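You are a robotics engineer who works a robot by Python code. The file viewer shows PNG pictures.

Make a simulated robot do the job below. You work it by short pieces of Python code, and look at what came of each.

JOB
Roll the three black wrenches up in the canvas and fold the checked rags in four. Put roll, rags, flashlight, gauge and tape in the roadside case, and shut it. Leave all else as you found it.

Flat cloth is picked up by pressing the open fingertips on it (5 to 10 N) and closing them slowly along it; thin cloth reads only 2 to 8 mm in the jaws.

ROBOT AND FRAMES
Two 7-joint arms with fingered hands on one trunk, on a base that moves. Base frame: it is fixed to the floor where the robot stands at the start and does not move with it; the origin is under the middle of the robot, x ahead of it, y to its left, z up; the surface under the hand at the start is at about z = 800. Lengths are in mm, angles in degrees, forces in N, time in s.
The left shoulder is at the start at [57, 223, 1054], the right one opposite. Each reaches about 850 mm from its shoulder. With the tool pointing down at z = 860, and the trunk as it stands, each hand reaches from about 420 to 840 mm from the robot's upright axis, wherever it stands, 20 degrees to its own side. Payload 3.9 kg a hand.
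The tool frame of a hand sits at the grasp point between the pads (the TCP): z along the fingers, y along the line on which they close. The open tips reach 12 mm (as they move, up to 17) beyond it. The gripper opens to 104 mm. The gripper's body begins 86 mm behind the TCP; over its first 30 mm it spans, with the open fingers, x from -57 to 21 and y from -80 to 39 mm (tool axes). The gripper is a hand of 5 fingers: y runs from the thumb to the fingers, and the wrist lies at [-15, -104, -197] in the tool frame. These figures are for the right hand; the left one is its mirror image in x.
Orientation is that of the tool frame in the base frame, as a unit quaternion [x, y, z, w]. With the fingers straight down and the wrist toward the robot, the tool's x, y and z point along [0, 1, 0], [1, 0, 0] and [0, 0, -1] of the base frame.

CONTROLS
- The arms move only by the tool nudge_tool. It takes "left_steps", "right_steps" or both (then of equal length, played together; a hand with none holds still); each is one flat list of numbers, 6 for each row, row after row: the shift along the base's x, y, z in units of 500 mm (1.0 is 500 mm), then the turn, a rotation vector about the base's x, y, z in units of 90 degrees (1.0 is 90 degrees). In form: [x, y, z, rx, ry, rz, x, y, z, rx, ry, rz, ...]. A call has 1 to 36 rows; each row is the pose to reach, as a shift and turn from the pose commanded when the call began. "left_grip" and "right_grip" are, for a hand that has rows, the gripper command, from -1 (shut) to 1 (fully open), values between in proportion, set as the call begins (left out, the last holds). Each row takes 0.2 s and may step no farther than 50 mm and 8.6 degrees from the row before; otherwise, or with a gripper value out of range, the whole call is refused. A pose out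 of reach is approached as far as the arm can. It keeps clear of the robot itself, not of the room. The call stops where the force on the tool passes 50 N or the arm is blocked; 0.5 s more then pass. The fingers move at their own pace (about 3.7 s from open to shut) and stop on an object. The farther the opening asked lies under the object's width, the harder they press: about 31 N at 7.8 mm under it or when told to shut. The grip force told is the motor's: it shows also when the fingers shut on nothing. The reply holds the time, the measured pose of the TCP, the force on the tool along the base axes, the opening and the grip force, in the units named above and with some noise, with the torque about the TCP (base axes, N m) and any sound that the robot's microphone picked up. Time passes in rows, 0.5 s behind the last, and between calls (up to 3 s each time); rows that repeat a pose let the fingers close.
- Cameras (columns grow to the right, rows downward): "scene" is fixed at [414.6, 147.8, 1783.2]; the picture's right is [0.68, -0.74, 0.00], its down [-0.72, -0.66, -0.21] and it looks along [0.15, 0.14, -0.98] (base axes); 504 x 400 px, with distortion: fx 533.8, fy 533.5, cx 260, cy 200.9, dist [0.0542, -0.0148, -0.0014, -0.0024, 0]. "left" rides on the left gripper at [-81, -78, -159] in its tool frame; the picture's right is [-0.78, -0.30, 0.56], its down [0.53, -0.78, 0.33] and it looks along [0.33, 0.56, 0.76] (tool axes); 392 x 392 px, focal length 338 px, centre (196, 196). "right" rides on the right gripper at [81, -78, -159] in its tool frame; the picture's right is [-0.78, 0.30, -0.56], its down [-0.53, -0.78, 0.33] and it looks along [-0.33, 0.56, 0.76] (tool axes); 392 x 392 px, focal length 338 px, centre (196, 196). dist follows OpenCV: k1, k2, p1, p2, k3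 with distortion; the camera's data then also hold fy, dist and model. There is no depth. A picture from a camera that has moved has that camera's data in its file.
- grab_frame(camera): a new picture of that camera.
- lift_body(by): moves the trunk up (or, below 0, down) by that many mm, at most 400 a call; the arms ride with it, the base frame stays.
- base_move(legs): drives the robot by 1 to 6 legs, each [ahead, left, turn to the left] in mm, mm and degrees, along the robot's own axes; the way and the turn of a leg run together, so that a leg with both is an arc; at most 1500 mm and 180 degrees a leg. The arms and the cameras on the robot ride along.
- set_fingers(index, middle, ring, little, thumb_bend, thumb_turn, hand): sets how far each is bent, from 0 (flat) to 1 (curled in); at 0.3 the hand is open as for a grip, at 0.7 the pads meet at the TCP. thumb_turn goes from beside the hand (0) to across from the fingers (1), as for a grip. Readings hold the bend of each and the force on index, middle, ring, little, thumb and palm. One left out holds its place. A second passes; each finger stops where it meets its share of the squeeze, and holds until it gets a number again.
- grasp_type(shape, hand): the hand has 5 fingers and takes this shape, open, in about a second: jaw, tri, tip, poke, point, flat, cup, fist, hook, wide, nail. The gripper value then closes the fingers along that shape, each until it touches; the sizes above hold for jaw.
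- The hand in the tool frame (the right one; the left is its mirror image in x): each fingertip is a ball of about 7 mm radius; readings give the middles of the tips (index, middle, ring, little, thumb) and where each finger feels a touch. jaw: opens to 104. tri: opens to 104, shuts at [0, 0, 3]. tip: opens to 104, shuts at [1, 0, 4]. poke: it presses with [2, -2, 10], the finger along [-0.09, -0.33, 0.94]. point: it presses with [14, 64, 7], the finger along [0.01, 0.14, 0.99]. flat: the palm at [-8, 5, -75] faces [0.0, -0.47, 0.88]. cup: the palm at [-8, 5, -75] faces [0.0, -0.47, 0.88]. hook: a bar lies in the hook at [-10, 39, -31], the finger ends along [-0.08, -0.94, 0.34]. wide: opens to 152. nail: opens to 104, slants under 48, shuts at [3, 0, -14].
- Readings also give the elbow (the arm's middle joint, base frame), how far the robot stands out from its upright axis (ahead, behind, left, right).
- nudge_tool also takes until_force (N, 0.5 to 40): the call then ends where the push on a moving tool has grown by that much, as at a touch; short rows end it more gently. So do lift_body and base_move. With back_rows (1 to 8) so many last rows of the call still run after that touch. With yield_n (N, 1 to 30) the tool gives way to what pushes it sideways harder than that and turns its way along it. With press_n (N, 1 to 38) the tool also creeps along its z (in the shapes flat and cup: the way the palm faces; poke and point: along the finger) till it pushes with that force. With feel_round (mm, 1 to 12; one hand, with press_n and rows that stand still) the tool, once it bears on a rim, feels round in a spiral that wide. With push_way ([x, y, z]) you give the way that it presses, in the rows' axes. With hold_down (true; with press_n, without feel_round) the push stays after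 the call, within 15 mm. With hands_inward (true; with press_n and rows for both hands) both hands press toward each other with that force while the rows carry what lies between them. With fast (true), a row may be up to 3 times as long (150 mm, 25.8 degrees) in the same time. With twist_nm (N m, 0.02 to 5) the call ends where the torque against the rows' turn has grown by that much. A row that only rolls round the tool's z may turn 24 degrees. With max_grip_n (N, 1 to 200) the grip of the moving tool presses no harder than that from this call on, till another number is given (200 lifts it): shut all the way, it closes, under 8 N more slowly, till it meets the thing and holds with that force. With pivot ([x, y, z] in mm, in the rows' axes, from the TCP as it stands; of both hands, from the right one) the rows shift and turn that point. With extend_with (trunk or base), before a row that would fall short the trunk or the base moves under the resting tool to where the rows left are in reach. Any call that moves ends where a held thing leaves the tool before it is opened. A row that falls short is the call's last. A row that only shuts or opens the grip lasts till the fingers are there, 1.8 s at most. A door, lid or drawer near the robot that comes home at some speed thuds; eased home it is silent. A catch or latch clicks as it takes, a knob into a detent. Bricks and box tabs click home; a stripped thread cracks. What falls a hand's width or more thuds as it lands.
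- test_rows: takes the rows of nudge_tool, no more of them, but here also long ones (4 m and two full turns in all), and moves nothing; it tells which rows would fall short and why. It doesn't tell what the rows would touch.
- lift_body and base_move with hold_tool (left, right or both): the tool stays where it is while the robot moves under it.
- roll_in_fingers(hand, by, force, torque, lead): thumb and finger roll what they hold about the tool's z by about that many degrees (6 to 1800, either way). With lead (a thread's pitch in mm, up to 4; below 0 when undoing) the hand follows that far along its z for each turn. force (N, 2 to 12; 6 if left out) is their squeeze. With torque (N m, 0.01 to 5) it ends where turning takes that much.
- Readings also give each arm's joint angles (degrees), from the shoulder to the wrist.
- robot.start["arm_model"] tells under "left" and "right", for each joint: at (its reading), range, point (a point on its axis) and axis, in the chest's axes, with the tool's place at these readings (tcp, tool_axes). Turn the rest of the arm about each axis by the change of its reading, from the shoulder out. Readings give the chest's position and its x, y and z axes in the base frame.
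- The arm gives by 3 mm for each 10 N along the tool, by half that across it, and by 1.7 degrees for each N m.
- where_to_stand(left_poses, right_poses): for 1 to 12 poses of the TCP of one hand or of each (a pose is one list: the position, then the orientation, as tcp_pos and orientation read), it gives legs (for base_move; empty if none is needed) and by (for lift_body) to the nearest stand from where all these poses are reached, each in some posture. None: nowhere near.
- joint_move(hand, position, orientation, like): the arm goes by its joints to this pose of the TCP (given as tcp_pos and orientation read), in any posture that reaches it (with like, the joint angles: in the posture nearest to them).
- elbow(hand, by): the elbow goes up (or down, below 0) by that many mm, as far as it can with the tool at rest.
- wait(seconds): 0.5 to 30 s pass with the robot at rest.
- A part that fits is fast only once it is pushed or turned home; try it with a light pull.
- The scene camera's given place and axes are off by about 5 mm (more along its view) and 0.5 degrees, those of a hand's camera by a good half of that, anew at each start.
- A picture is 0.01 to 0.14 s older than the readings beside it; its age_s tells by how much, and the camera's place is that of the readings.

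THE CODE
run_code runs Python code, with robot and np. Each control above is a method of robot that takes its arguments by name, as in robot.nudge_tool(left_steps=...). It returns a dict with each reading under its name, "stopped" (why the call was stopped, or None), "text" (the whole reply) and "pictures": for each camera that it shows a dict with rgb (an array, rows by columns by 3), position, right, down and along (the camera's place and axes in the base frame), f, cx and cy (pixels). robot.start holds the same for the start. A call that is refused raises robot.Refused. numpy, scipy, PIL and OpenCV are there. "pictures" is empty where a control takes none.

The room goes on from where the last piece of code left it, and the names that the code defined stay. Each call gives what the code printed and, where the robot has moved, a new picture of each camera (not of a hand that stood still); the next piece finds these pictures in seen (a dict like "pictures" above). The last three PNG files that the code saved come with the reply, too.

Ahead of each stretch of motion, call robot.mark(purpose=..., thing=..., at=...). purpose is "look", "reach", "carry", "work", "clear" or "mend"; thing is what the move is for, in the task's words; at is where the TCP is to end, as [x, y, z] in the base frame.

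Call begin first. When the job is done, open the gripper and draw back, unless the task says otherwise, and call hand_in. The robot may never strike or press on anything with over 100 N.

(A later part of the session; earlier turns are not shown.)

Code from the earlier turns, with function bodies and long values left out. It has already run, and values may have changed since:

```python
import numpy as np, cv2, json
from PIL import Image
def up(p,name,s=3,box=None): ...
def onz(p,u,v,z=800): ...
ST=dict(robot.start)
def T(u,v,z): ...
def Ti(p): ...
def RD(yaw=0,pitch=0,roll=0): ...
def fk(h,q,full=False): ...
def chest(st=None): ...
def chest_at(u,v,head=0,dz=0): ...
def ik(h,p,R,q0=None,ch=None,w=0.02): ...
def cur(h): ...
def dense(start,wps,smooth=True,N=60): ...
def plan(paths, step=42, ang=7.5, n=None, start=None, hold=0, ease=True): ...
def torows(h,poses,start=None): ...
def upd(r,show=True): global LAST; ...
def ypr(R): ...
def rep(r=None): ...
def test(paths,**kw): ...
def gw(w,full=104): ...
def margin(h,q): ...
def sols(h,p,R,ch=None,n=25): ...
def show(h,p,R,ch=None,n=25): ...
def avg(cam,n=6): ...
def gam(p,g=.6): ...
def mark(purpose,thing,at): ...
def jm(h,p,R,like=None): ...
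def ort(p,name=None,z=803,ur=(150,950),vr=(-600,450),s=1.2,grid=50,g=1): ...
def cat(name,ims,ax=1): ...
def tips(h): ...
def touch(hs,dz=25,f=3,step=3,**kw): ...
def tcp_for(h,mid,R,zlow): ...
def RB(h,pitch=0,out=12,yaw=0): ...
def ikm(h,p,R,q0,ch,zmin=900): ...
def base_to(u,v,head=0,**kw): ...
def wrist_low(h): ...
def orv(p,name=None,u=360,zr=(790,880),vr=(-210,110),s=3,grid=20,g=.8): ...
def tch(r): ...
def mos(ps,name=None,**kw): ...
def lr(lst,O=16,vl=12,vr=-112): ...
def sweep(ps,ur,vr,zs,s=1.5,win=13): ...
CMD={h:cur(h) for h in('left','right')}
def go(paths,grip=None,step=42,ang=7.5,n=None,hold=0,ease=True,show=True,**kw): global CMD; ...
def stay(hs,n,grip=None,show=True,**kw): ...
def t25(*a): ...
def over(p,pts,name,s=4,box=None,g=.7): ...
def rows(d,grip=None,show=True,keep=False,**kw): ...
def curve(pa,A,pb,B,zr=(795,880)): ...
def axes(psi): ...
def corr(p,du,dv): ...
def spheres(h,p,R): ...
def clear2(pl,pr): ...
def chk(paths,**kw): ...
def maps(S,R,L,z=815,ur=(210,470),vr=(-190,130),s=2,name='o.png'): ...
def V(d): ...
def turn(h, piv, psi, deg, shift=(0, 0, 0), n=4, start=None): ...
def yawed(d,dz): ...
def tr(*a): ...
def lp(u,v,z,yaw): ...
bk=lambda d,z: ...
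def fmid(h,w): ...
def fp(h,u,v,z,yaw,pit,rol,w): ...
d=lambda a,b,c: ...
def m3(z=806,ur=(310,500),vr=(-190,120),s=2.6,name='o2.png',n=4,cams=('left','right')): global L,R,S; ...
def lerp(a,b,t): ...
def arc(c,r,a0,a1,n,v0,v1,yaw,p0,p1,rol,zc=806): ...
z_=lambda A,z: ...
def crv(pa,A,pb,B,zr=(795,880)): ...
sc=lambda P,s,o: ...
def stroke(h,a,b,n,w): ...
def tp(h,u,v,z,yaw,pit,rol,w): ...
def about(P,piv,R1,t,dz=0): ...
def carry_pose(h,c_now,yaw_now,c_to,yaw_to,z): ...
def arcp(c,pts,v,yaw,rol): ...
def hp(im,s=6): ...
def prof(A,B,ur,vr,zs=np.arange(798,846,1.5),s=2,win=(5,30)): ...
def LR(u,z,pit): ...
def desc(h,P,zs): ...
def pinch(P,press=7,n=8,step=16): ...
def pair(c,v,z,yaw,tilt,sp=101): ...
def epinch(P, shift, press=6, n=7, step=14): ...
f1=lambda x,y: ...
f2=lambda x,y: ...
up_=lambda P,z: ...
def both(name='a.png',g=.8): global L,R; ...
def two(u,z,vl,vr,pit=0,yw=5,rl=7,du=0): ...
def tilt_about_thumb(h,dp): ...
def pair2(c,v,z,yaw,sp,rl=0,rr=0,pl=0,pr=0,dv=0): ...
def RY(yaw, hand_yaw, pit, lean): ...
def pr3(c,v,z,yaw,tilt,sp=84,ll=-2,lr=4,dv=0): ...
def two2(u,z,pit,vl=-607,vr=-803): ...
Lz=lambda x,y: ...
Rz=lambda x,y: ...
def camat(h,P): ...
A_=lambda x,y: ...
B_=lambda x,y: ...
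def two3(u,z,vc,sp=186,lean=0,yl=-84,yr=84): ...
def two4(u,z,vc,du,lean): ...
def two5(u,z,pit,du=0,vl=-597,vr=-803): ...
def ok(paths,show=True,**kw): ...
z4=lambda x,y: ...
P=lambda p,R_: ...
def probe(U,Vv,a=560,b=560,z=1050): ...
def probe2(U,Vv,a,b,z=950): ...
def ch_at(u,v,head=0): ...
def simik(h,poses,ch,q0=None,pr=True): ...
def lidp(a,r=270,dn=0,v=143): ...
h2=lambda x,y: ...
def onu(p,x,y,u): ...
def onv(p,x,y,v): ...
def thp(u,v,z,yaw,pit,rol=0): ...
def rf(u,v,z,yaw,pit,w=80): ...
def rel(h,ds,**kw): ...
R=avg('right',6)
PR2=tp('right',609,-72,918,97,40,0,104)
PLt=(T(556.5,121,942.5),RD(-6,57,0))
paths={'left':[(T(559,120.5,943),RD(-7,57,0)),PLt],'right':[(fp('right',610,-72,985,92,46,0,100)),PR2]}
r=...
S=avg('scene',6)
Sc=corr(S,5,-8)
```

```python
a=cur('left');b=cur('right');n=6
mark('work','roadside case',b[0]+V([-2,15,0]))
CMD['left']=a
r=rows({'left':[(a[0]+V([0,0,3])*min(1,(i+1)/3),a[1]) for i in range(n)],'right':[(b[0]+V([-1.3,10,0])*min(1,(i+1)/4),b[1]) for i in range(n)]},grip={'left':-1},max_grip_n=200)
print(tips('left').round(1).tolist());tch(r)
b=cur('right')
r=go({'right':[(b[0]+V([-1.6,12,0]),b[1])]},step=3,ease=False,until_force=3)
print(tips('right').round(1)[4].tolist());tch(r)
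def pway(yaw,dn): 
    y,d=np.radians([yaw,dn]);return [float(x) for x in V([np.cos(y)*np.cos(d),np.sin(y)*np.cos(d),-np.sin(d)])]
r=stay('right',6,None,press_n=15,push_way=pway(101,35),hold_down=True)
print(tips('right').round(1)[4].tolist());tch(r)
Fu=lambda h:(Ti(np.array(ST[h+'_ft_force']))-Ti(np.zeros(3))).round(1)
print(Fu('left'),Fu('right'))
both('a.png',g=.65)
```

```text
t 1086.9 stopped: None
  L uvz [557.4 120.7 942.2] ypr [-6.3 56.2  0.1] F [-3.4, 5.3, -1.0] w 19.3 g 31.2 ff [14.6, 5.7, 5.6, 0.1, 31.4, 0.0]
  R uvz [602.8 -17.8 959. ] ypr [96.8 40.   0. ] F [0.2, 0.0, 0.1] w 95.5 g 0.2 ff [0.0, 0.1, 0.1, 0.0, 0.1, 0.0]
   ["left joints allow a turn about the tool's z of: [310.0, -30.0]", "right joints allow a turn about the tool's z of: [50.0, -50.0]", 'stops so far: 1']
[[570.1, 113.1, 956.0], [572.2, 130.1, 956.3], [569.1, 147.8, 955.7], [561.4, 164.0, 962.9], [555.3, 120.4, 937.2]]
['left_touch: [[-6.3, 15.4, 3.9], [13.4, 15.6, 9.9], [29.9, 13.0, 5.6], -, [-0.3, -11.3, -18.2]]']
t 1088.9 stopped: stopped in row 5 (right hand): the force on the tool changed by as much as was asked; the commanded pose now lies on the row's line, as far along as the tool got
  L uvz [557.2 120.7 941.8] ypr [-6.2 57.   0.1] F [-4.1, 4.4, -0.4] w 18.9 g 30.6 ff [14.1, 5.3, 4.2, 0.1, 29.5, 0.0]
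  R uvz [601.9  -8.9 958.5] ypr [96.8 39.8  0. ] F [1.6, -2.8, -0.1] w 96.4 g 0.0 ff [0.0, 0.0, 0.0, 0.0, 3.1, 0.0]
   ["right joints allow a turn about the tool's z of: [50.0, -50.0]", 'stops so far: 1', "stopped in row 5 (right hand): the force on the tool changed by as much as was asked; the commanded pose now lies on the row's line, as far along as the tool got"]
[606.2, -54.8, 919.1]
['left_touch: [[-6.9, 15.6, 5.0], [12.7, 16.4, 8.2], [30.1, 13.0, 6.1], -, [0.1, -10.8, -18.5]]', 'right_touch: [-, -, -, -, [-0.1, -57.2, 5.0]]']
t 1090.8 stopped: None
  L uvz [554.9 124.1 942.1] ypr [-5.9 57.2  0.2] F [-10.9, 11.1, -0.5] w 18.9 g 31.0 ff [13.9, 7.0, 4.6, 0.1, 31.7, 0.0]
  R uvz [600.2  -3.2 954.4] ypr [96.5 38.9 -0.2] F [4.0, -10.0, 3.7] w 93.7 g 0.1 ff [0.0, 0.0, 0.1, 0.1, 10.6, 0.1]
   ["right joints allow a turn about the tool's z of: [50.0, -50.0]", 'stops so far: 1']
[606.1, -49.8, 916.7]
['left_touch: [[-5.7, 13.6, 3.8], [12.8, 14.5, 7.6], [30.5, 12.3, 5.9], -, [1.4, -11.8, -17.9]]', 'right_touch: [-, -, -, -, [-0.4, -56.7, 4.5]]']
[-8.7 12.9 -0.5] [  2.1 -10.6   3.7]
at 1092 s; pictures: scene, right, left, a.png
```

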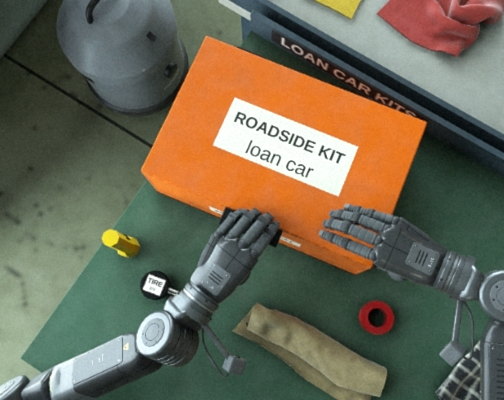

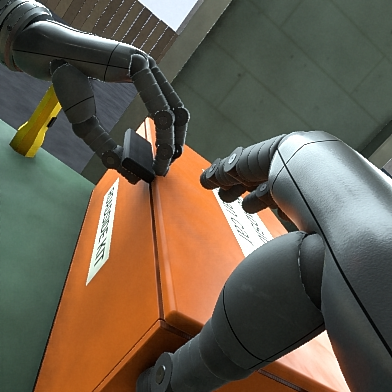

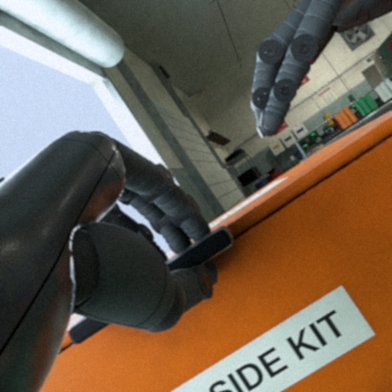

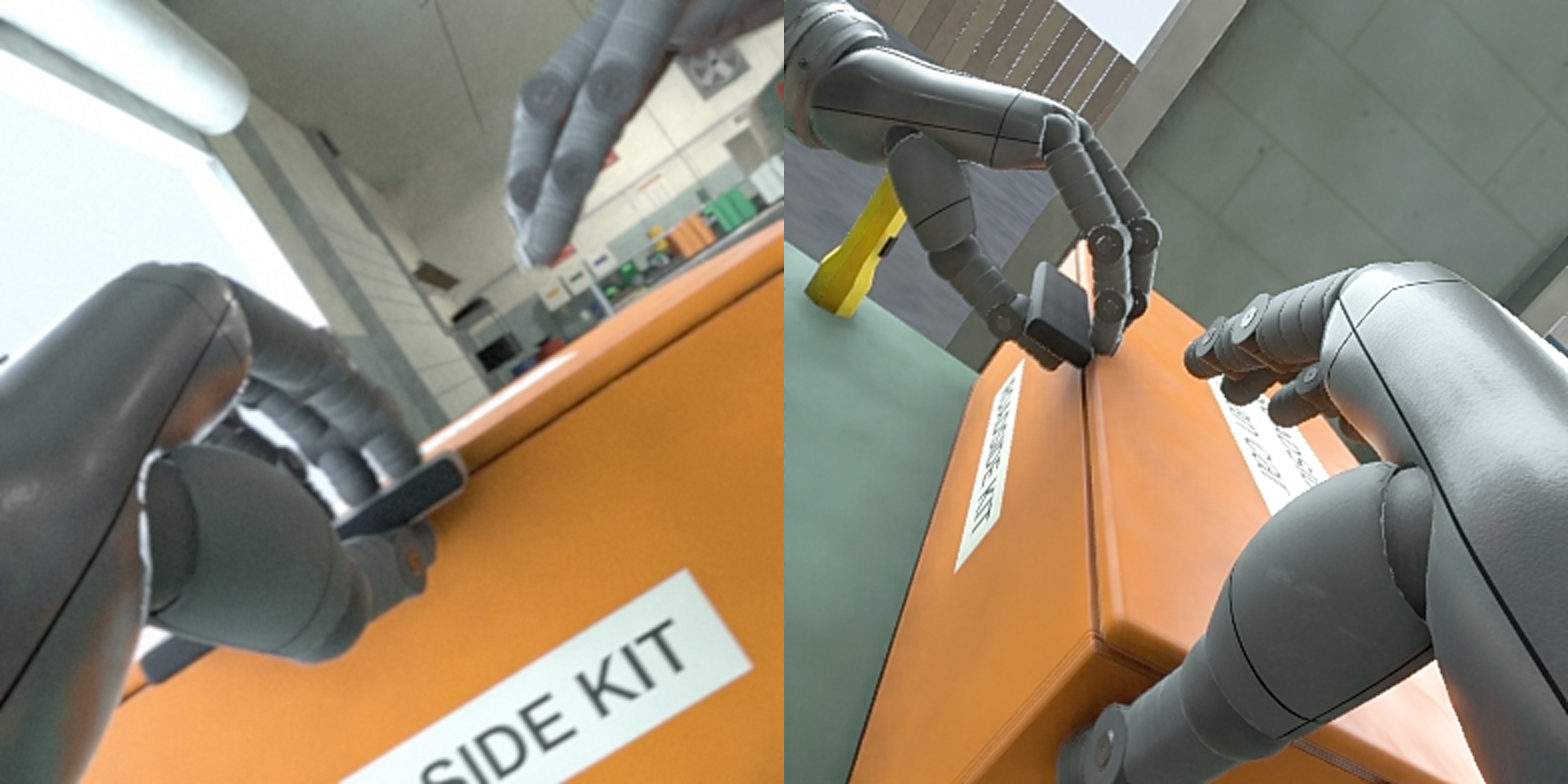

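```python
S1=S
S=avg('scene',6);Sc=corr(S,5,-8)
print(LAST['text'])
Image.fromarray(ort(Sc,None,z=948,ur=(500,900),vr=(-120,440),s=2,grid=20)).save('o.png')
up(S,'z.png',4,(130,10,450,300))
```

```text
time: 1090.8
left_tcp_pos: [523.8, 221.3, 942.1]
left_orientation: [0.597, 0.644, 0.352, 0.324]
left_ft_force: [-10.9, 11.1, -0.5]
left_mean force: [-8.65, 8.49, -0.52]
left_wrist_torque: [0.08, -0.75, -0.33]
left_width: 18.9
left_gripper_force: 31.0
left_shape: jaw
left_bend: [0.62, 0.63, 0.65, 0.65, 0.65, 1.0]
left_finger forces: [13.9, 7.0, 4.6, 0.1, 31.7, 0.0]
left_fingertips: [[-6.0, 17.8, 4.0], [10.9, 17.5, 2.0], [27.9, 15.5, 0.8], [43.1, 15.5, -13.2], [0.4, -6.7, 1.2]]
left_touch: [[-5.7, 13.6, 3.8], [12.8, 14.5, 7.6], [30.5, 12.3, 5.9], -, [1.4, -11.8, -17.9]]
left_joint angles: [-0.5, 21.9, -23.0, 126.2, -39.1, -33.2, 52.6]
left_elbow: [37.0, 328.0, 861.0]
right_tcp_pos: [591.1, 104.2, 954.4]
right_orientation: [-0.138, 0.933, 0.33, -0.047]
right_ft_force: [4.0, -10.0, 3.7]
right_mean force: [3.02, -8.58, 3.32]
right_still pressing with: 15
right_wrist_torque: [-0.54, -0.15, 0.01]
right_width: 93.7
right_gripper_force: 0.1
right_shape: jaw
right_bend: [0.31, 0.3, 0.3, 0.31, 0.38, 0.97]
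right_finger forces: [0.0, 0.0, 0.1, 0.1, 10.6, 0.1]
right_fingertips: [[6.8, 57.6, 2.2], [-11.3, 58.6, 4.2], [-27.9, 59.6, 0.1], [-43.5, 56.3, -19.2], [-0.5, -60.2, -0.2]]
right_touch: [-, -, -, -, [-0.4, -56.7, 4.5]]
right_joint angles: [62.2, 19.1, -52.0, 60.6, 124.3, -70.0, -77.6]
right_elbow: [422.0, -268.0, 1020.0]
right joints allow a turn about the tool's z of: [50.0, -50.0]
trunk travel left (down, up): [-284.0, 107.0]
robot x, y, heading: [69.0, -8.0, 10.1]
stands out: [620.0, 380.0, 410.0, 400.0]
chest position: [53.8, -12.0, 1169.4]
chest axes: [[0.9839, 0.1733, -0.043], [-0.1735, 0.9848, -0.0004], [0.0423, 0.0078, 0.9991]]
stops so far: 1
at 1096 s; pictures: o.png, z.png
```

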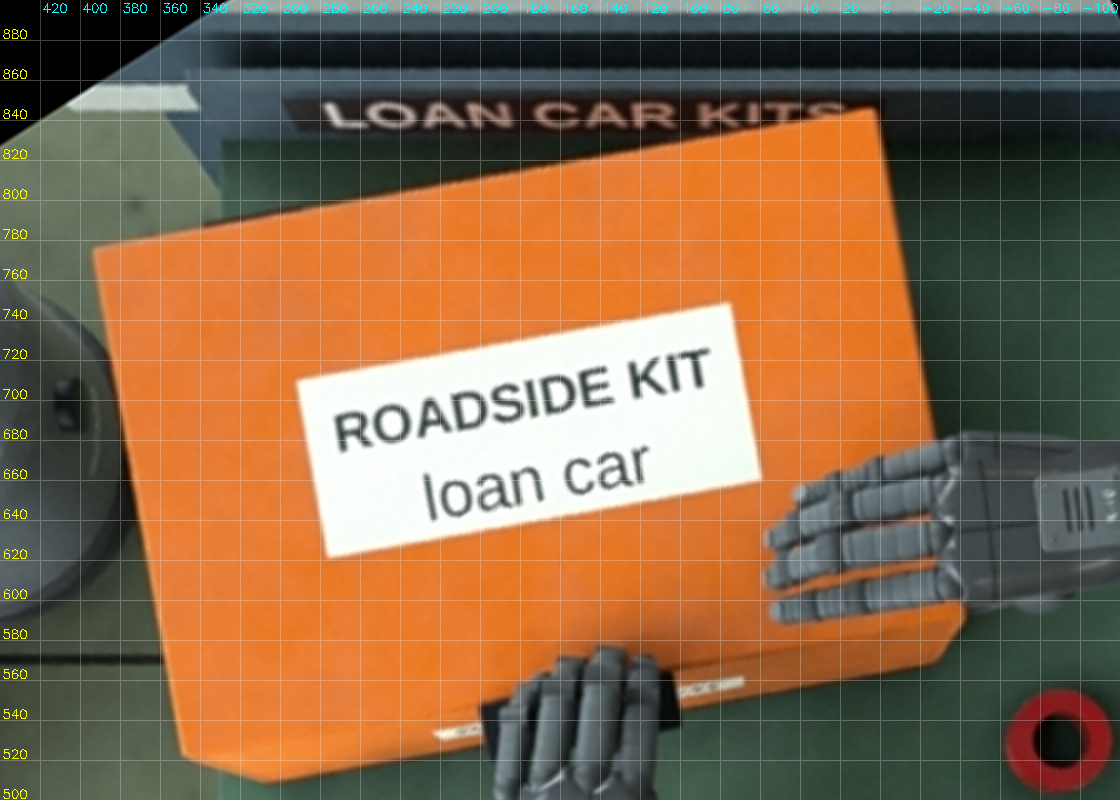

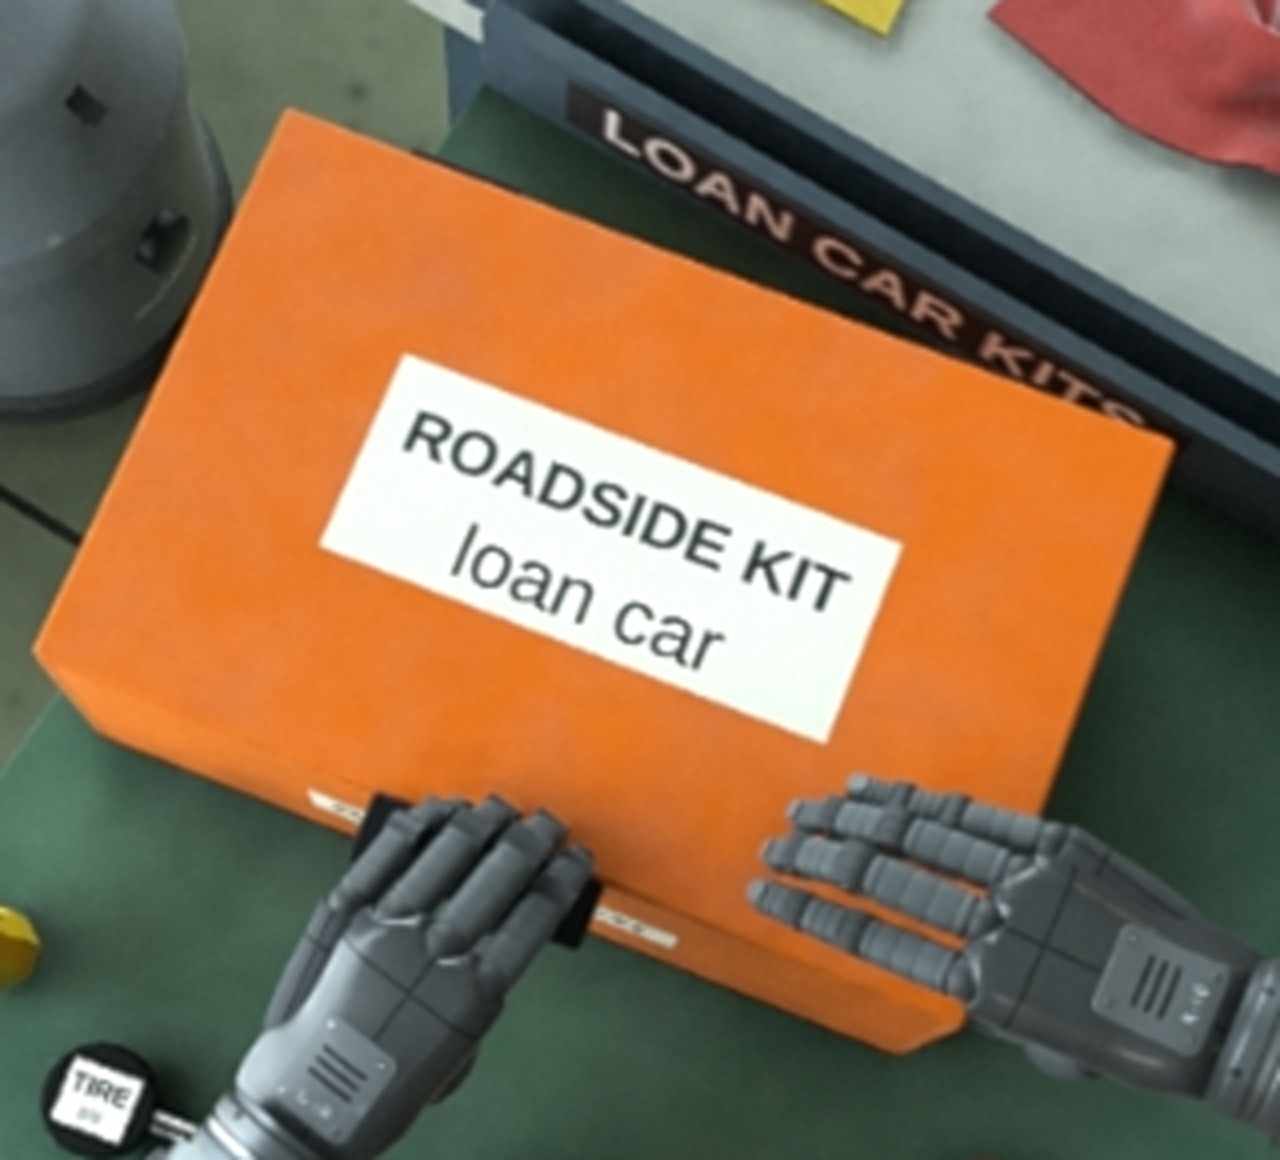

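```python
r=upd(robot.wait(seconds=0.5))
print(r['text'])
print(Fu('left'),Fu('right'),tips('left').round(1)[[0,1,4]].tolist(),tips('right').round(1)[4].tolist())
R=avg('right',1);S=avg('scene',1);Sc=corr(S,5,-8)
up(gam(R,.6),'z.png',3)
Image.fromarray(ort(Sc,None,z=948,ur=(500,900),vr=(-120,440),s=2,grid=20)).save('o.png')
```

```text
t 1098.2 stopped: None
  L uvz [552.5 127.  943.3] ypr [-5.4 57.6  0.2] F [-19.5, 15.2, -0.6] w 19.9 g 31.1 ff [14.6, 8.5, 4.4, 0.0, 35.8, 0.0]
  R uvz [600.1   4.9 949.6] ypr [97.  38.5 -0.6] F [8.9, -10.6, 5.3] w 93.0 g 0.0 ff [0.0, 0.0, 0.0, 0.1, 13.1, 0.0]
   ['stops so far: 1']
time: 1098.2
left_tcp_pos: [520.9, 223.7, 943.3]
left_orientation: [0.593, 0.645, 0.356, 0.324]
left_ft_force: [-19.5, 15.2, -0.6]
left_mean force: [-19.34, 15.19, -0.47]
left_wrist_torque: [0.1, -0.93, -0.13]
left_width: 19.9
left_gripper_force: 31.1
left_shape: jaw
left_bend: [0.63, 0.64, 0.66, 0.65, 0.65, 1.0]
left_finger forces: [14.6, 8.5, 4.4, 0.0, 35.8, 0.0]
left_fingertips: [[-5.1, 17.6, 2.8], [10.0, 16.9, 2.3], [27.2, 13.4, -1.1], [43.1, 15.5, -13.2], [0.4, -6.7, 1.2]]
left_touch: [[-5.2, 12.6, 4.4], [10.9, 13.6, 8.2], [29.7, 11.9, 4.5], -, [1.0, -13.2, -18.6]]
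left_joint angles: [-1.0, 21.7, -22.7, 126.6, -39.9, -33.2, 52.7]
left_elbow: [34.0, 326.0, 860.0]
right_tcp_pos: [589.6, 112.1, 949.6]
right_orientation: [-0.144, 0.933, 0.327, -0.045]
right_ft_force: [8.9, -10.6, 5.3]
right_mean force: [8.8, -10.69, 5.29]
right_still pressing with: 15
right_wrist_torque: [-0.63, -0.36, 0.18]
right_width: 93.0
right_gripper_force: 0.0
right_shape: jaw
right_bend: [0.31, 0.3, 0.3, 0.31, 0.38, 0.99]
right_finger forces: [0.0, 0.0, 0.0, 0.1, 13.1, 0.0]
right_fingertips: [[6.8, 57.6, 2.2], [-11.3, 58.6, 4.2], [-27.9, 59.6, 0.1], [-43.5, 56.3, -19.2], [-3.2, -61.0, 0.3]]
right_touch: [-, -, -, -, [-2.0, -56.9, 2.7]]
right_joint angles: [62.2, 17.9, -52.2, 59.5, 123.6, -69.9, -78.4]
right_elbow: [422.0, -261.0, 1019.0]
trunk travel left (down, up): [-284.0, 107.0]
robot x, y, heading: [69.0, -8.0, 10.1]
stands out: [620.0, 380.0, 410.0, 390.0]
chest position: [52.8, -11.3, 1169.4]
chest axes: [[0.984, 0.1732, -0.0422], [-0.1734, 0.9849, -0.0011], [0.0414, 0.0084, 0.9991]]
stops so far: 1
[-16.5  18.4  -0.6] [  6.9 -12.    5.3] [[563.8, 120.7, 956.6], [564.4, 135.8, 956.4], [550.0, 127.6, 937.0]] [609.5, -41.9, 911.4]
at 1099 s; pictures: scene, right, z.png, o.png
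```

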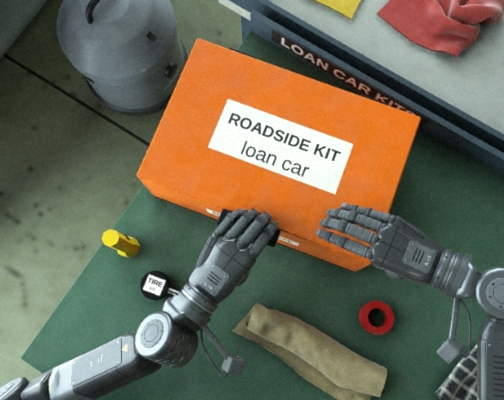

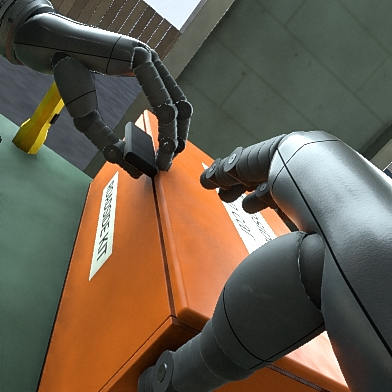

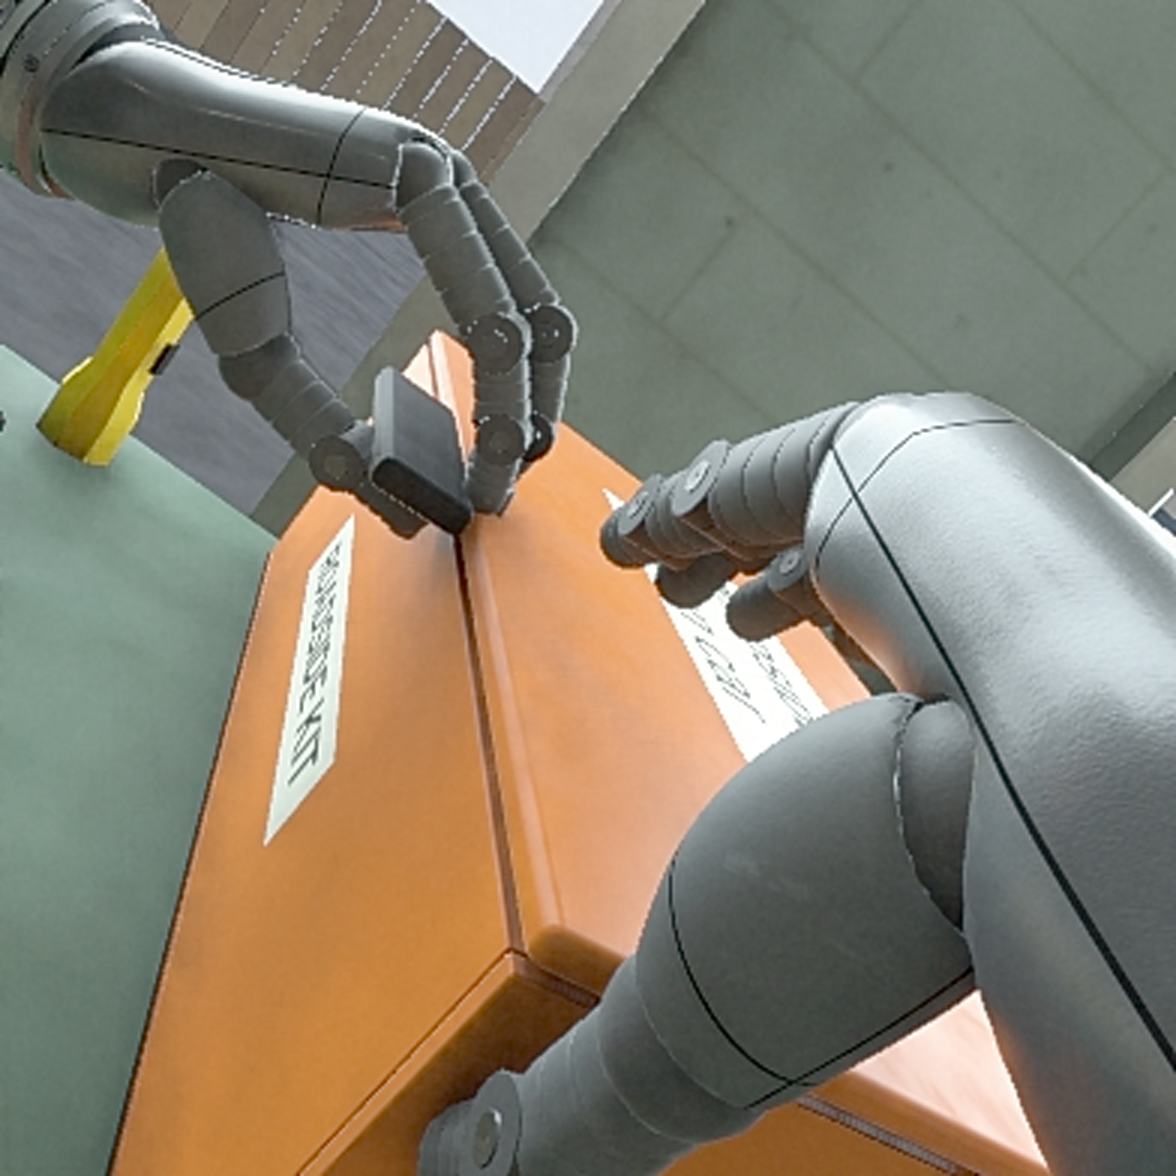

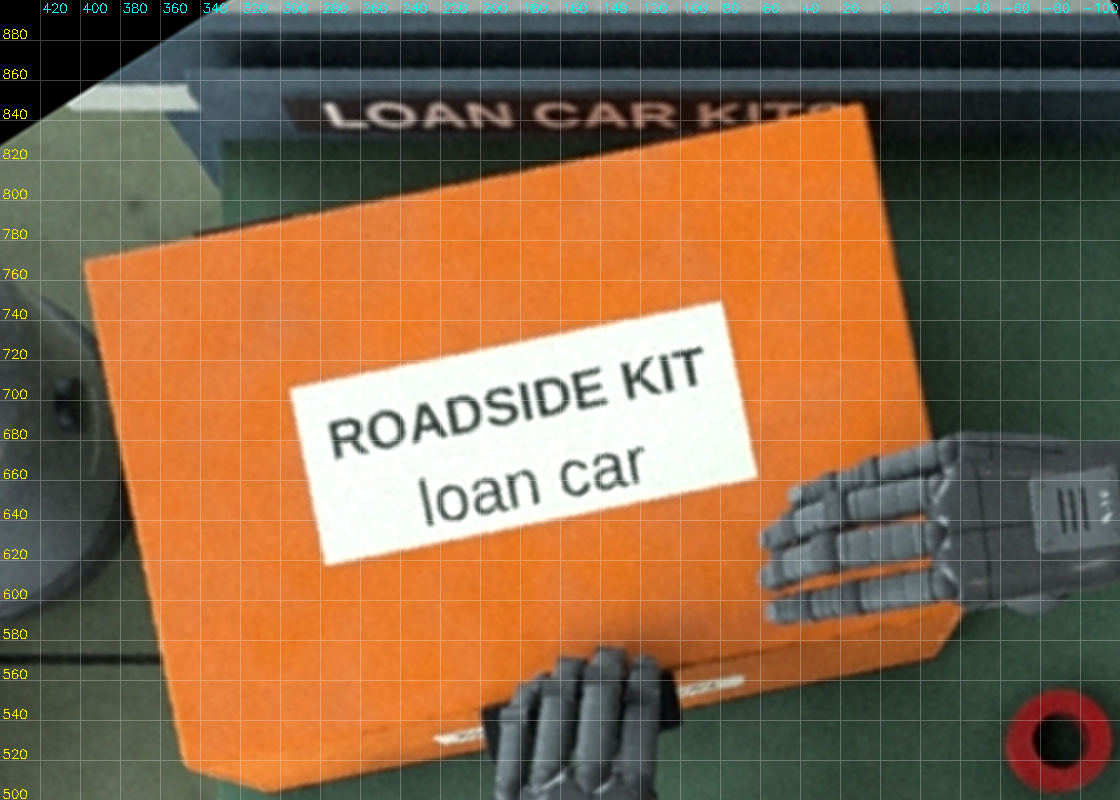

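```python
def rel2(dl,dr,**kw):
    f=lambda ds:[float(x) for d in ds for x in np.r_[V(d)/500,0,0,0]]
    r=upd(robot.nudge_tool(left_steps=f(dl),right_steps=f(dr),**kw),False);CMD['left']=CMD['right']=None
    print(r['time'],r['stopped'],'L',Ti(cur('left')[0]).round(1),Fu('left'),ST['left_wrist_torque'],ST['left_finger forces'],'R',tips('right')[4].round(1),Fu('right'),[l for l in r['text'].split('\n') if any(w in l for w in ('sound','heard','click'))])
    return r
mark('work','roadside case lid',cur('left')[0]+[0,0,24])
PICS=[]
r=rel2([[-2,-3,0],[-4,-6,1],[-5,-8,4],[-5,-8,8]],[[-.5,2,0],[-1,4,-1],[-1,5,-2],[-1,5,-3]]);PICS.append(r['pictures'])
for k in range(2):
    if r['stopped'] or any(w in r['text'] for w in ('sound','heard','click')): break
    r=rel2([[0,0,4],[0,0,8]],[[0,.5,-1],[0,1,-2]]);PICS.append(r['pictures'])
print([list(p) for p in PICS])
ims=[cv2.resize(gam(p['right'],.6)['rgb'][60:392,40:260],None,fx=2.4,fy=2.4,interpolation=cv2.INTER_CUBIC) for p in PICS if 'right' in p]
if ims: cat('a.png',ims)
```

```text
1100.6 None L [549.5 120.2 948.5] [-13.7  22.5 -10.5] [0.04, -0.97, -0.22] [13.0, 5.4, 4.5, 0.0, 36.2, 0.0] R [609.9 -43.  909.1] [  6.7 -18.   10. ] []
1101.6 None L [548.7 120.  956.9] [-14.   20.9  -9.5] [0.12, -0.89, -0.26] [11.4, 5.1, 6.2, 0.0, 35.9, 0.0] R [609.2 -40.9 906.9] [  6.4 -16.    8.6] []
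1102.6 None L [547.8 119.2 965.5] [-15.3  20.6  -7.7] [0.14, -0.83, -0.3] [10.5, 5.1, 7.0, 0.0, 35.4, 0.1] R [608.7 -37.  905.3] [  6.8 -15.1   7.1] []
[[], [], []]
at 1103 s; pictures: scene, right, left
```

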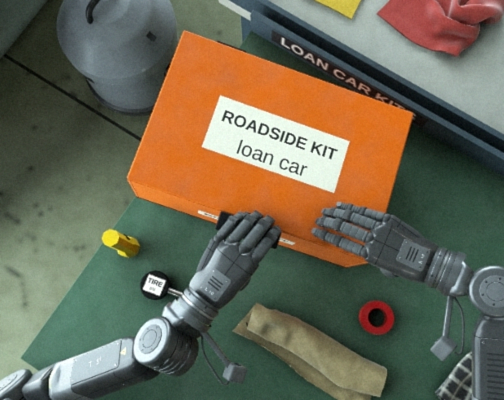

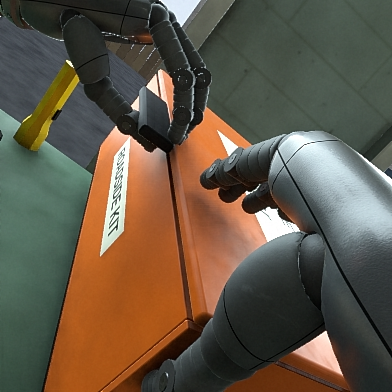

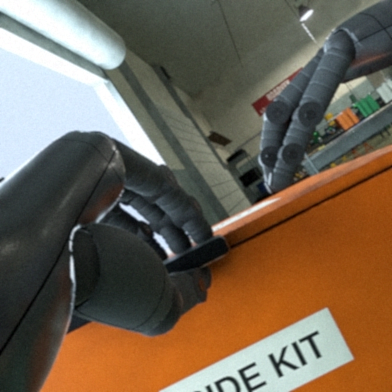

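```python
Lload=seen['left'];Rload=seen['right']
mark('mend','roadside case',T(552,121,943))
r=rel2([[0,0,-7],[0,1,-14],[1,2,-20],[2,3,-23]],[[0,-3,1],[0,-8,3],[0,-15,6],[0,-24,10]])
a=cur('left');CMD['left']=(a[0]+V([3,0,0]),a[1]);b=cur('right')
mark('clear','roadside case',T(640,-30,1040))
paths={'left':[(a[0]+V([1,0,-1]),a[1]),(a[0]+V([-3,0,-1]),a[1])],'right':[(b[0]+V([5,-8,45]),RD(85,32,0)),(T(650,-10,1075),RD(45,18,0))]}
if ok(paths): r=go(paths,grip={'left':gw(42)})
print(tips('left').round(1).tolist());tch(r)
both('a.png',g=.65)
S=avg('scene',4);Sc=corr(S,5,-8)
Image.fromarray(ort(Sc,None,z=948,ur=(480,900),vr=(-120,440),s=2,grid=20)).save('o.png')
```

```text
1105.1 None L [550.5 113.9 946.9] [-8.8  0.7 -1.1] [0.11, -0.92, -0.14] [18.2, 6.4, 3.9, 0.0, 32.6, 0.1] R [602.3 -50.5 909.6] [ 0.4 -0.1  0.2] []
min clear [197  88] 9 rows: every row is in reach
t 1108.9 stopped: None
  L uvz [547.9 116.  941.8] ypr [-6.4 56.4 -0.3] F [-2.5, 2.2, -0.5] w 42.4 g 0.1 ff [0.1, 0.0, 0.0, 0.0, 0.0, 0.1]
  R uvz [ 650.3  -10.5 1074.8] ypr [44.9 18.1 -0. ] F [0.5, 0.0, 0.3] w 99.1 g 0.1 ff [0.0, 0.0, 0.1, 0.1, 0.0, 0.0]
   ["left joints allow a turn about the tool's z of: [310.0, -30.0]", "right joints allow a turn about the tool's z of: [160.0, -90.0]", 'stops so far: 1']
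[[566.2, 108.8, 963.3], [568.3, 125.0, 962.3], [565.7, 141.4, 965.4], [558.2, 157.5, 973.8], [534.2, 117.4, 916.0]]
[]
at 1109 s; pictures: scene, right, left, a.png, o.png
```

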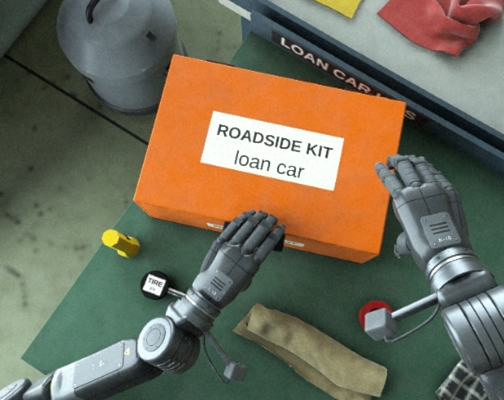

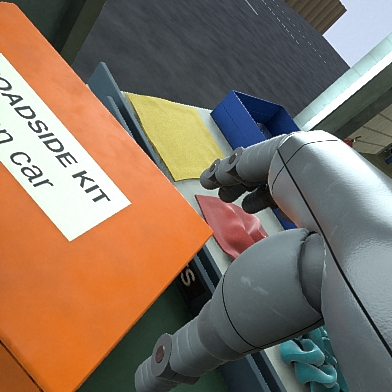

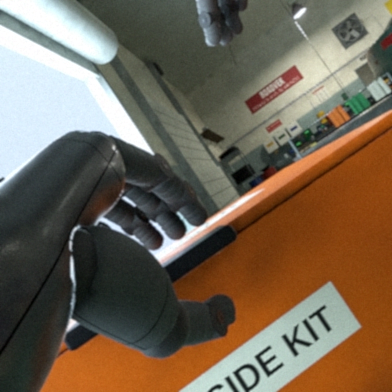

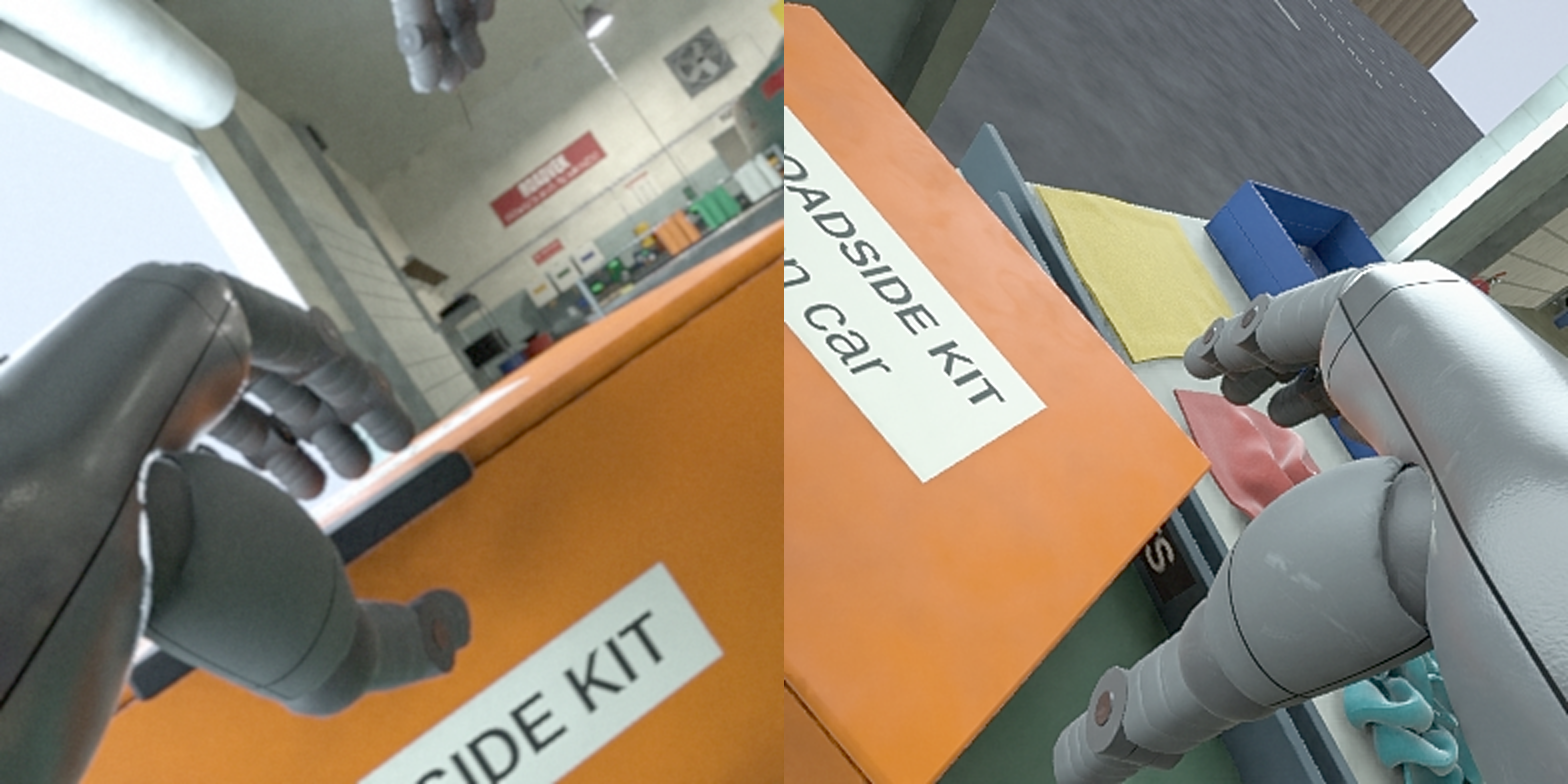

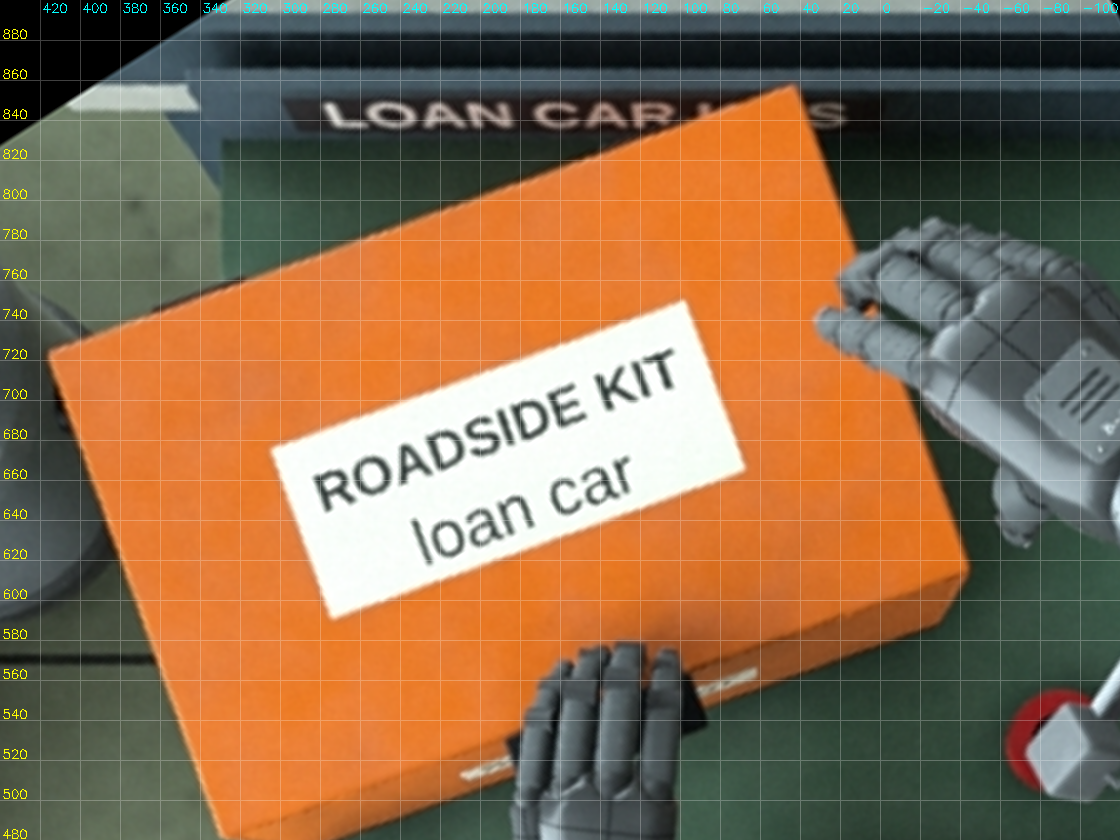

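```python
mark('reach','roadside case',T(740,70,990))
r=upd(robot.grasp_type(shape='flat',hand='right'))
print(ST['right_fingertips'],ST['right_bend'])
S=avg('scene',4);Sc=corr(S,5,-8);R=avg('right',4)
up(gam(S,.6),'z.png',6,(160,40,420,140))
up(gam(R,.7),'a.png',3)
```

```text
t 1109.8 stopped: None
  L uvz [547.9 116.  941.7] ypr [-6.3 56.4 -0.1] F [-2.4, 2.2, -0.5] w 42.4 g 0.1 ff [0.1, 0.0, 0.1, 0.1, 0.0, 0.0]
  R uvz [ 650.2  -10.5 1074.8] ypr [44.9 18.1 -0. ] F [0.5, 0.2, 0.4] w 0.0 g 0.1 ff [0.1, 0.0, 0.0, 0.1, 0.0, 0.0]
   ['stops so far: 1']
[[10.8, 93.6, -19.6], [-10.9, 102.2, -15.1], [-31.4, 94.2, -19.9], [-53.9, 74.0, -35.0], [48.8, 51.3, -44.6]] [0.02, 0.03, 0.03, 0.01, 0.34, 0.17]
at 1110 s; pictures: scene, right, z.png, a.png
```

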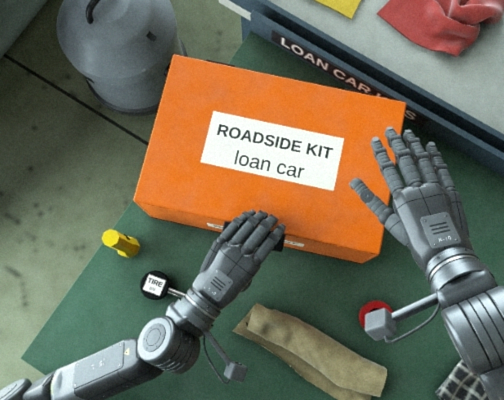

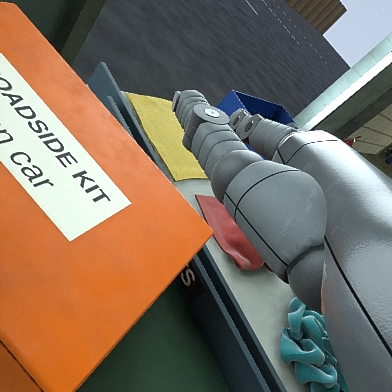

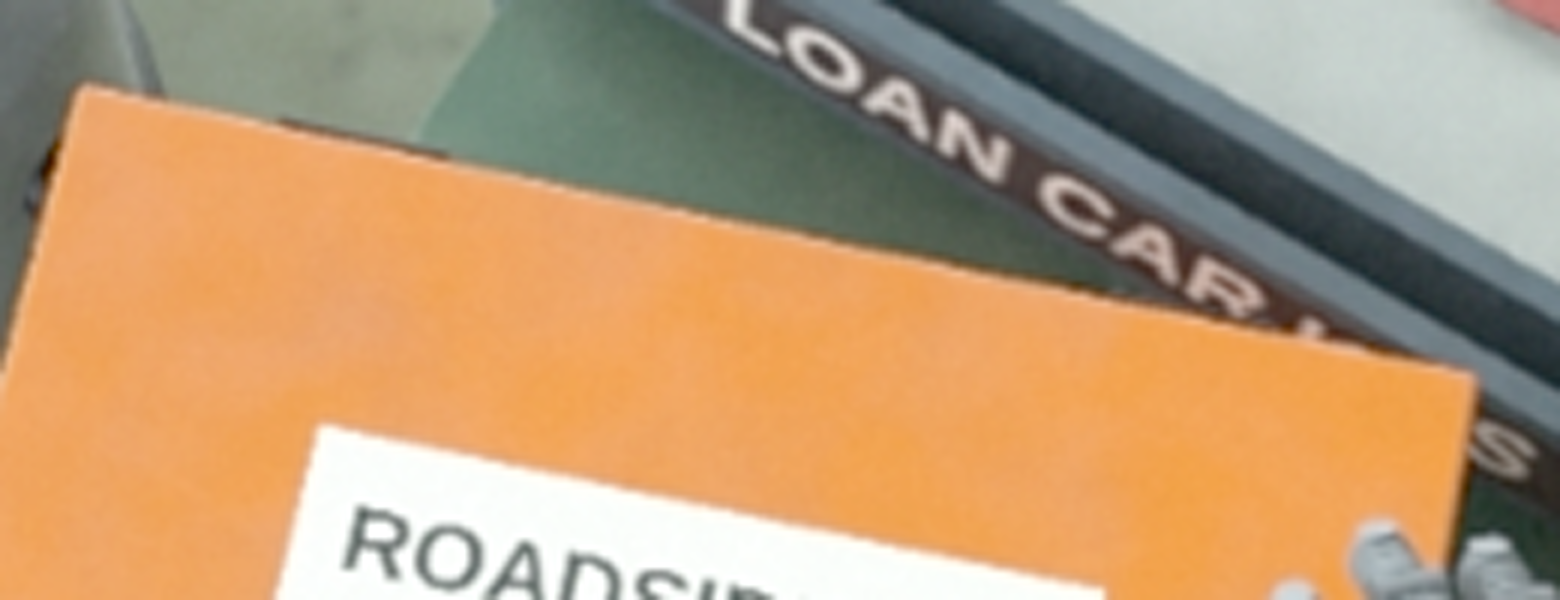

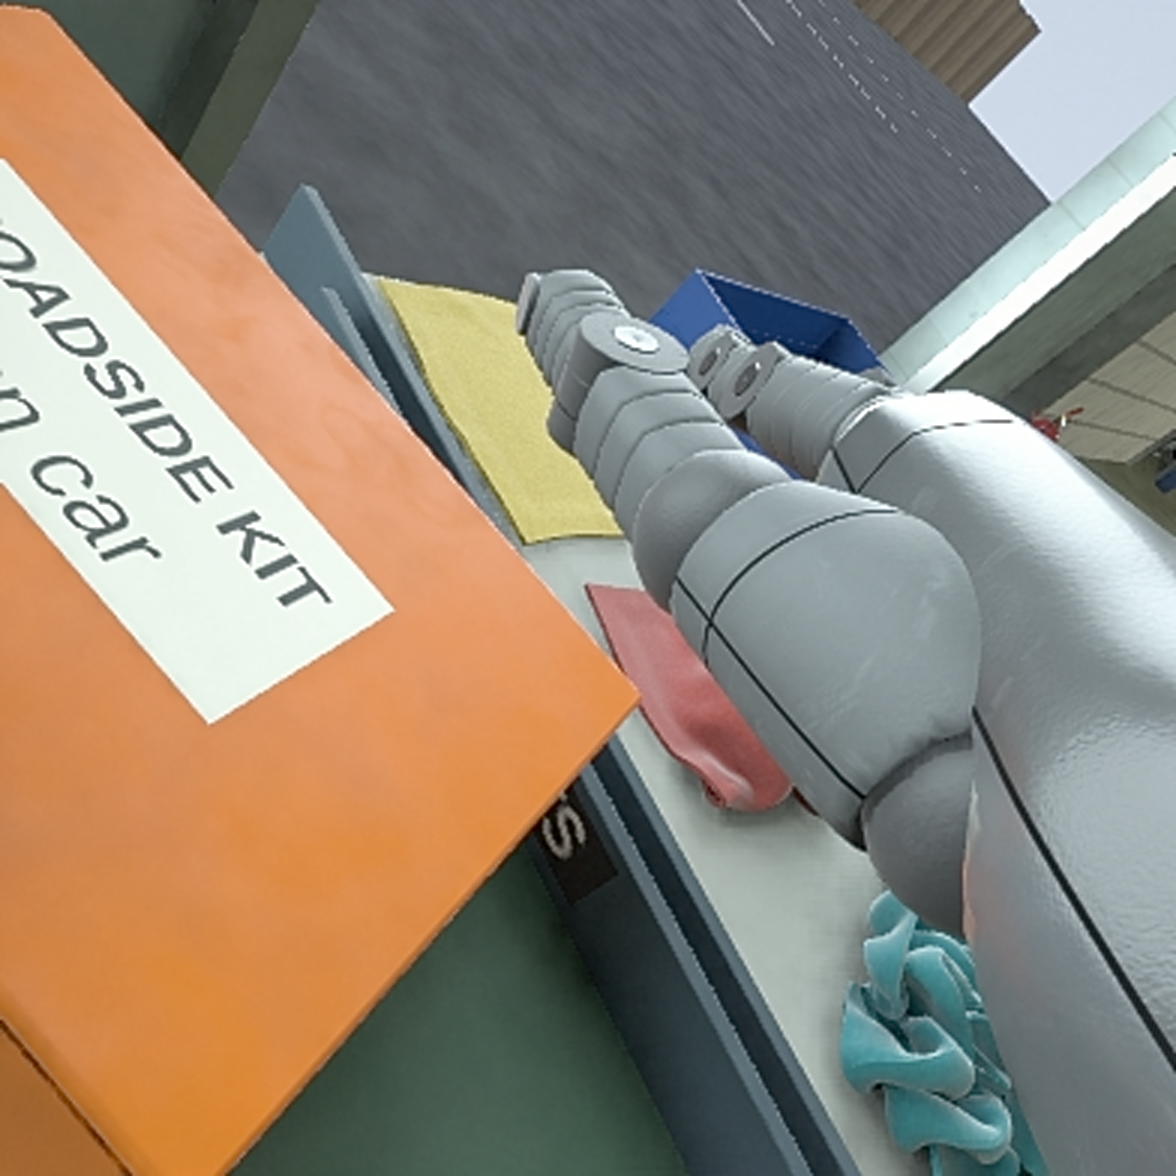

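```python
BRr=Ti(onz(R,639/3-.33,694/3-.33,948));print('BR from hand cam',BRr.round(1), Ti(onz(R,55/3-.33,12/3-.33,948)).round(1))
CY=19.7;e_v=np.array([-np.sin(np.radians(CY)),np.cos(np.radians(CY))]);e_u=np.array([np.cos(np.radians(CY)),np.sin(np.radians(CY))])
c2=np.array([858.,43])+e_v*62
Rf=RD(CY+1,13,0);cf=np.array([-10.5,86,-15.6])
PF=(T(c2[0],c2[1],948)-Rf.apply(cf),Rf);print(Ti(PF[0]))
paths={'right':[(T(705,40,1035),RD(30,15,0)),up_(PF,14)],'left':[thp(539,119,918,-4,56),thp(544,121,921,-2,56)]}
if ok(paths,step=30):
    _=simik('right',plan(paths,step=30)['right'][-2:],chest())
    r=go(paths,step=30)
    print(tips('right').round(1).tolist(),tips('left').round(1)[4]);tch(r)
S=avg('scene',3);Sc=corr(S,5,-8);both('a.png',g=.65)
```

```text
BR from hand cam [857.3  44.5 948. ] [727.2 421.3 948. ]
[758.3  82.8 913.5]
min clear [52 98] 9 rows: every row is in reach
[755.  81. 937.] q [ 82.  -5. -81.  45.  47. -46.  39.] err 0.0 0.0 elbow [ 410. -200. 1113.] wrist [ 624.   13. 1106.] d 598
[758.  83. 927.] q [ 82.  -6. -82.  42.  47. -45.  39.] err 0.0 0.0 elbow [ 408. -192. 1110.] wrist [ 627.   17. 1096.] d 603
t 1112.1 stopped: None
  L uvz [558.2 120.9 946. ] ypr [-2.1 55.8 -0.1] F [-2.5, 2.5, -0.9] w 42.4 g 0.0 ff [0.1, 0.0, 0.0, 0.1, 0.1, 0.1]
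  R uvz [758.2  83.1 927.5] ypr [20.9 12.8  0.1] F [0.5, -0.1, 0.2] w 0.0 g 0.0 ff [0.0, 0.1, 0.0, 0.1, 0.0, 0.0]
   ["left joints allow a turn about the tool's z of: [310.0, -30.0]", "right joints allow a turn about the tool's z of: [40.0, -20.0]", 'stops so far: 1']
[[837.4, 126.7, 974.5], [854.7, 107.5, 969.8], [852.9, 84.9, 972.6], [838.4, 54.9, 980.2], [784.7, 137.0, 986.1]] [544.2 121.4 920.4]
[]
at 1112 s; pictures: scene, right, left, a.png
```

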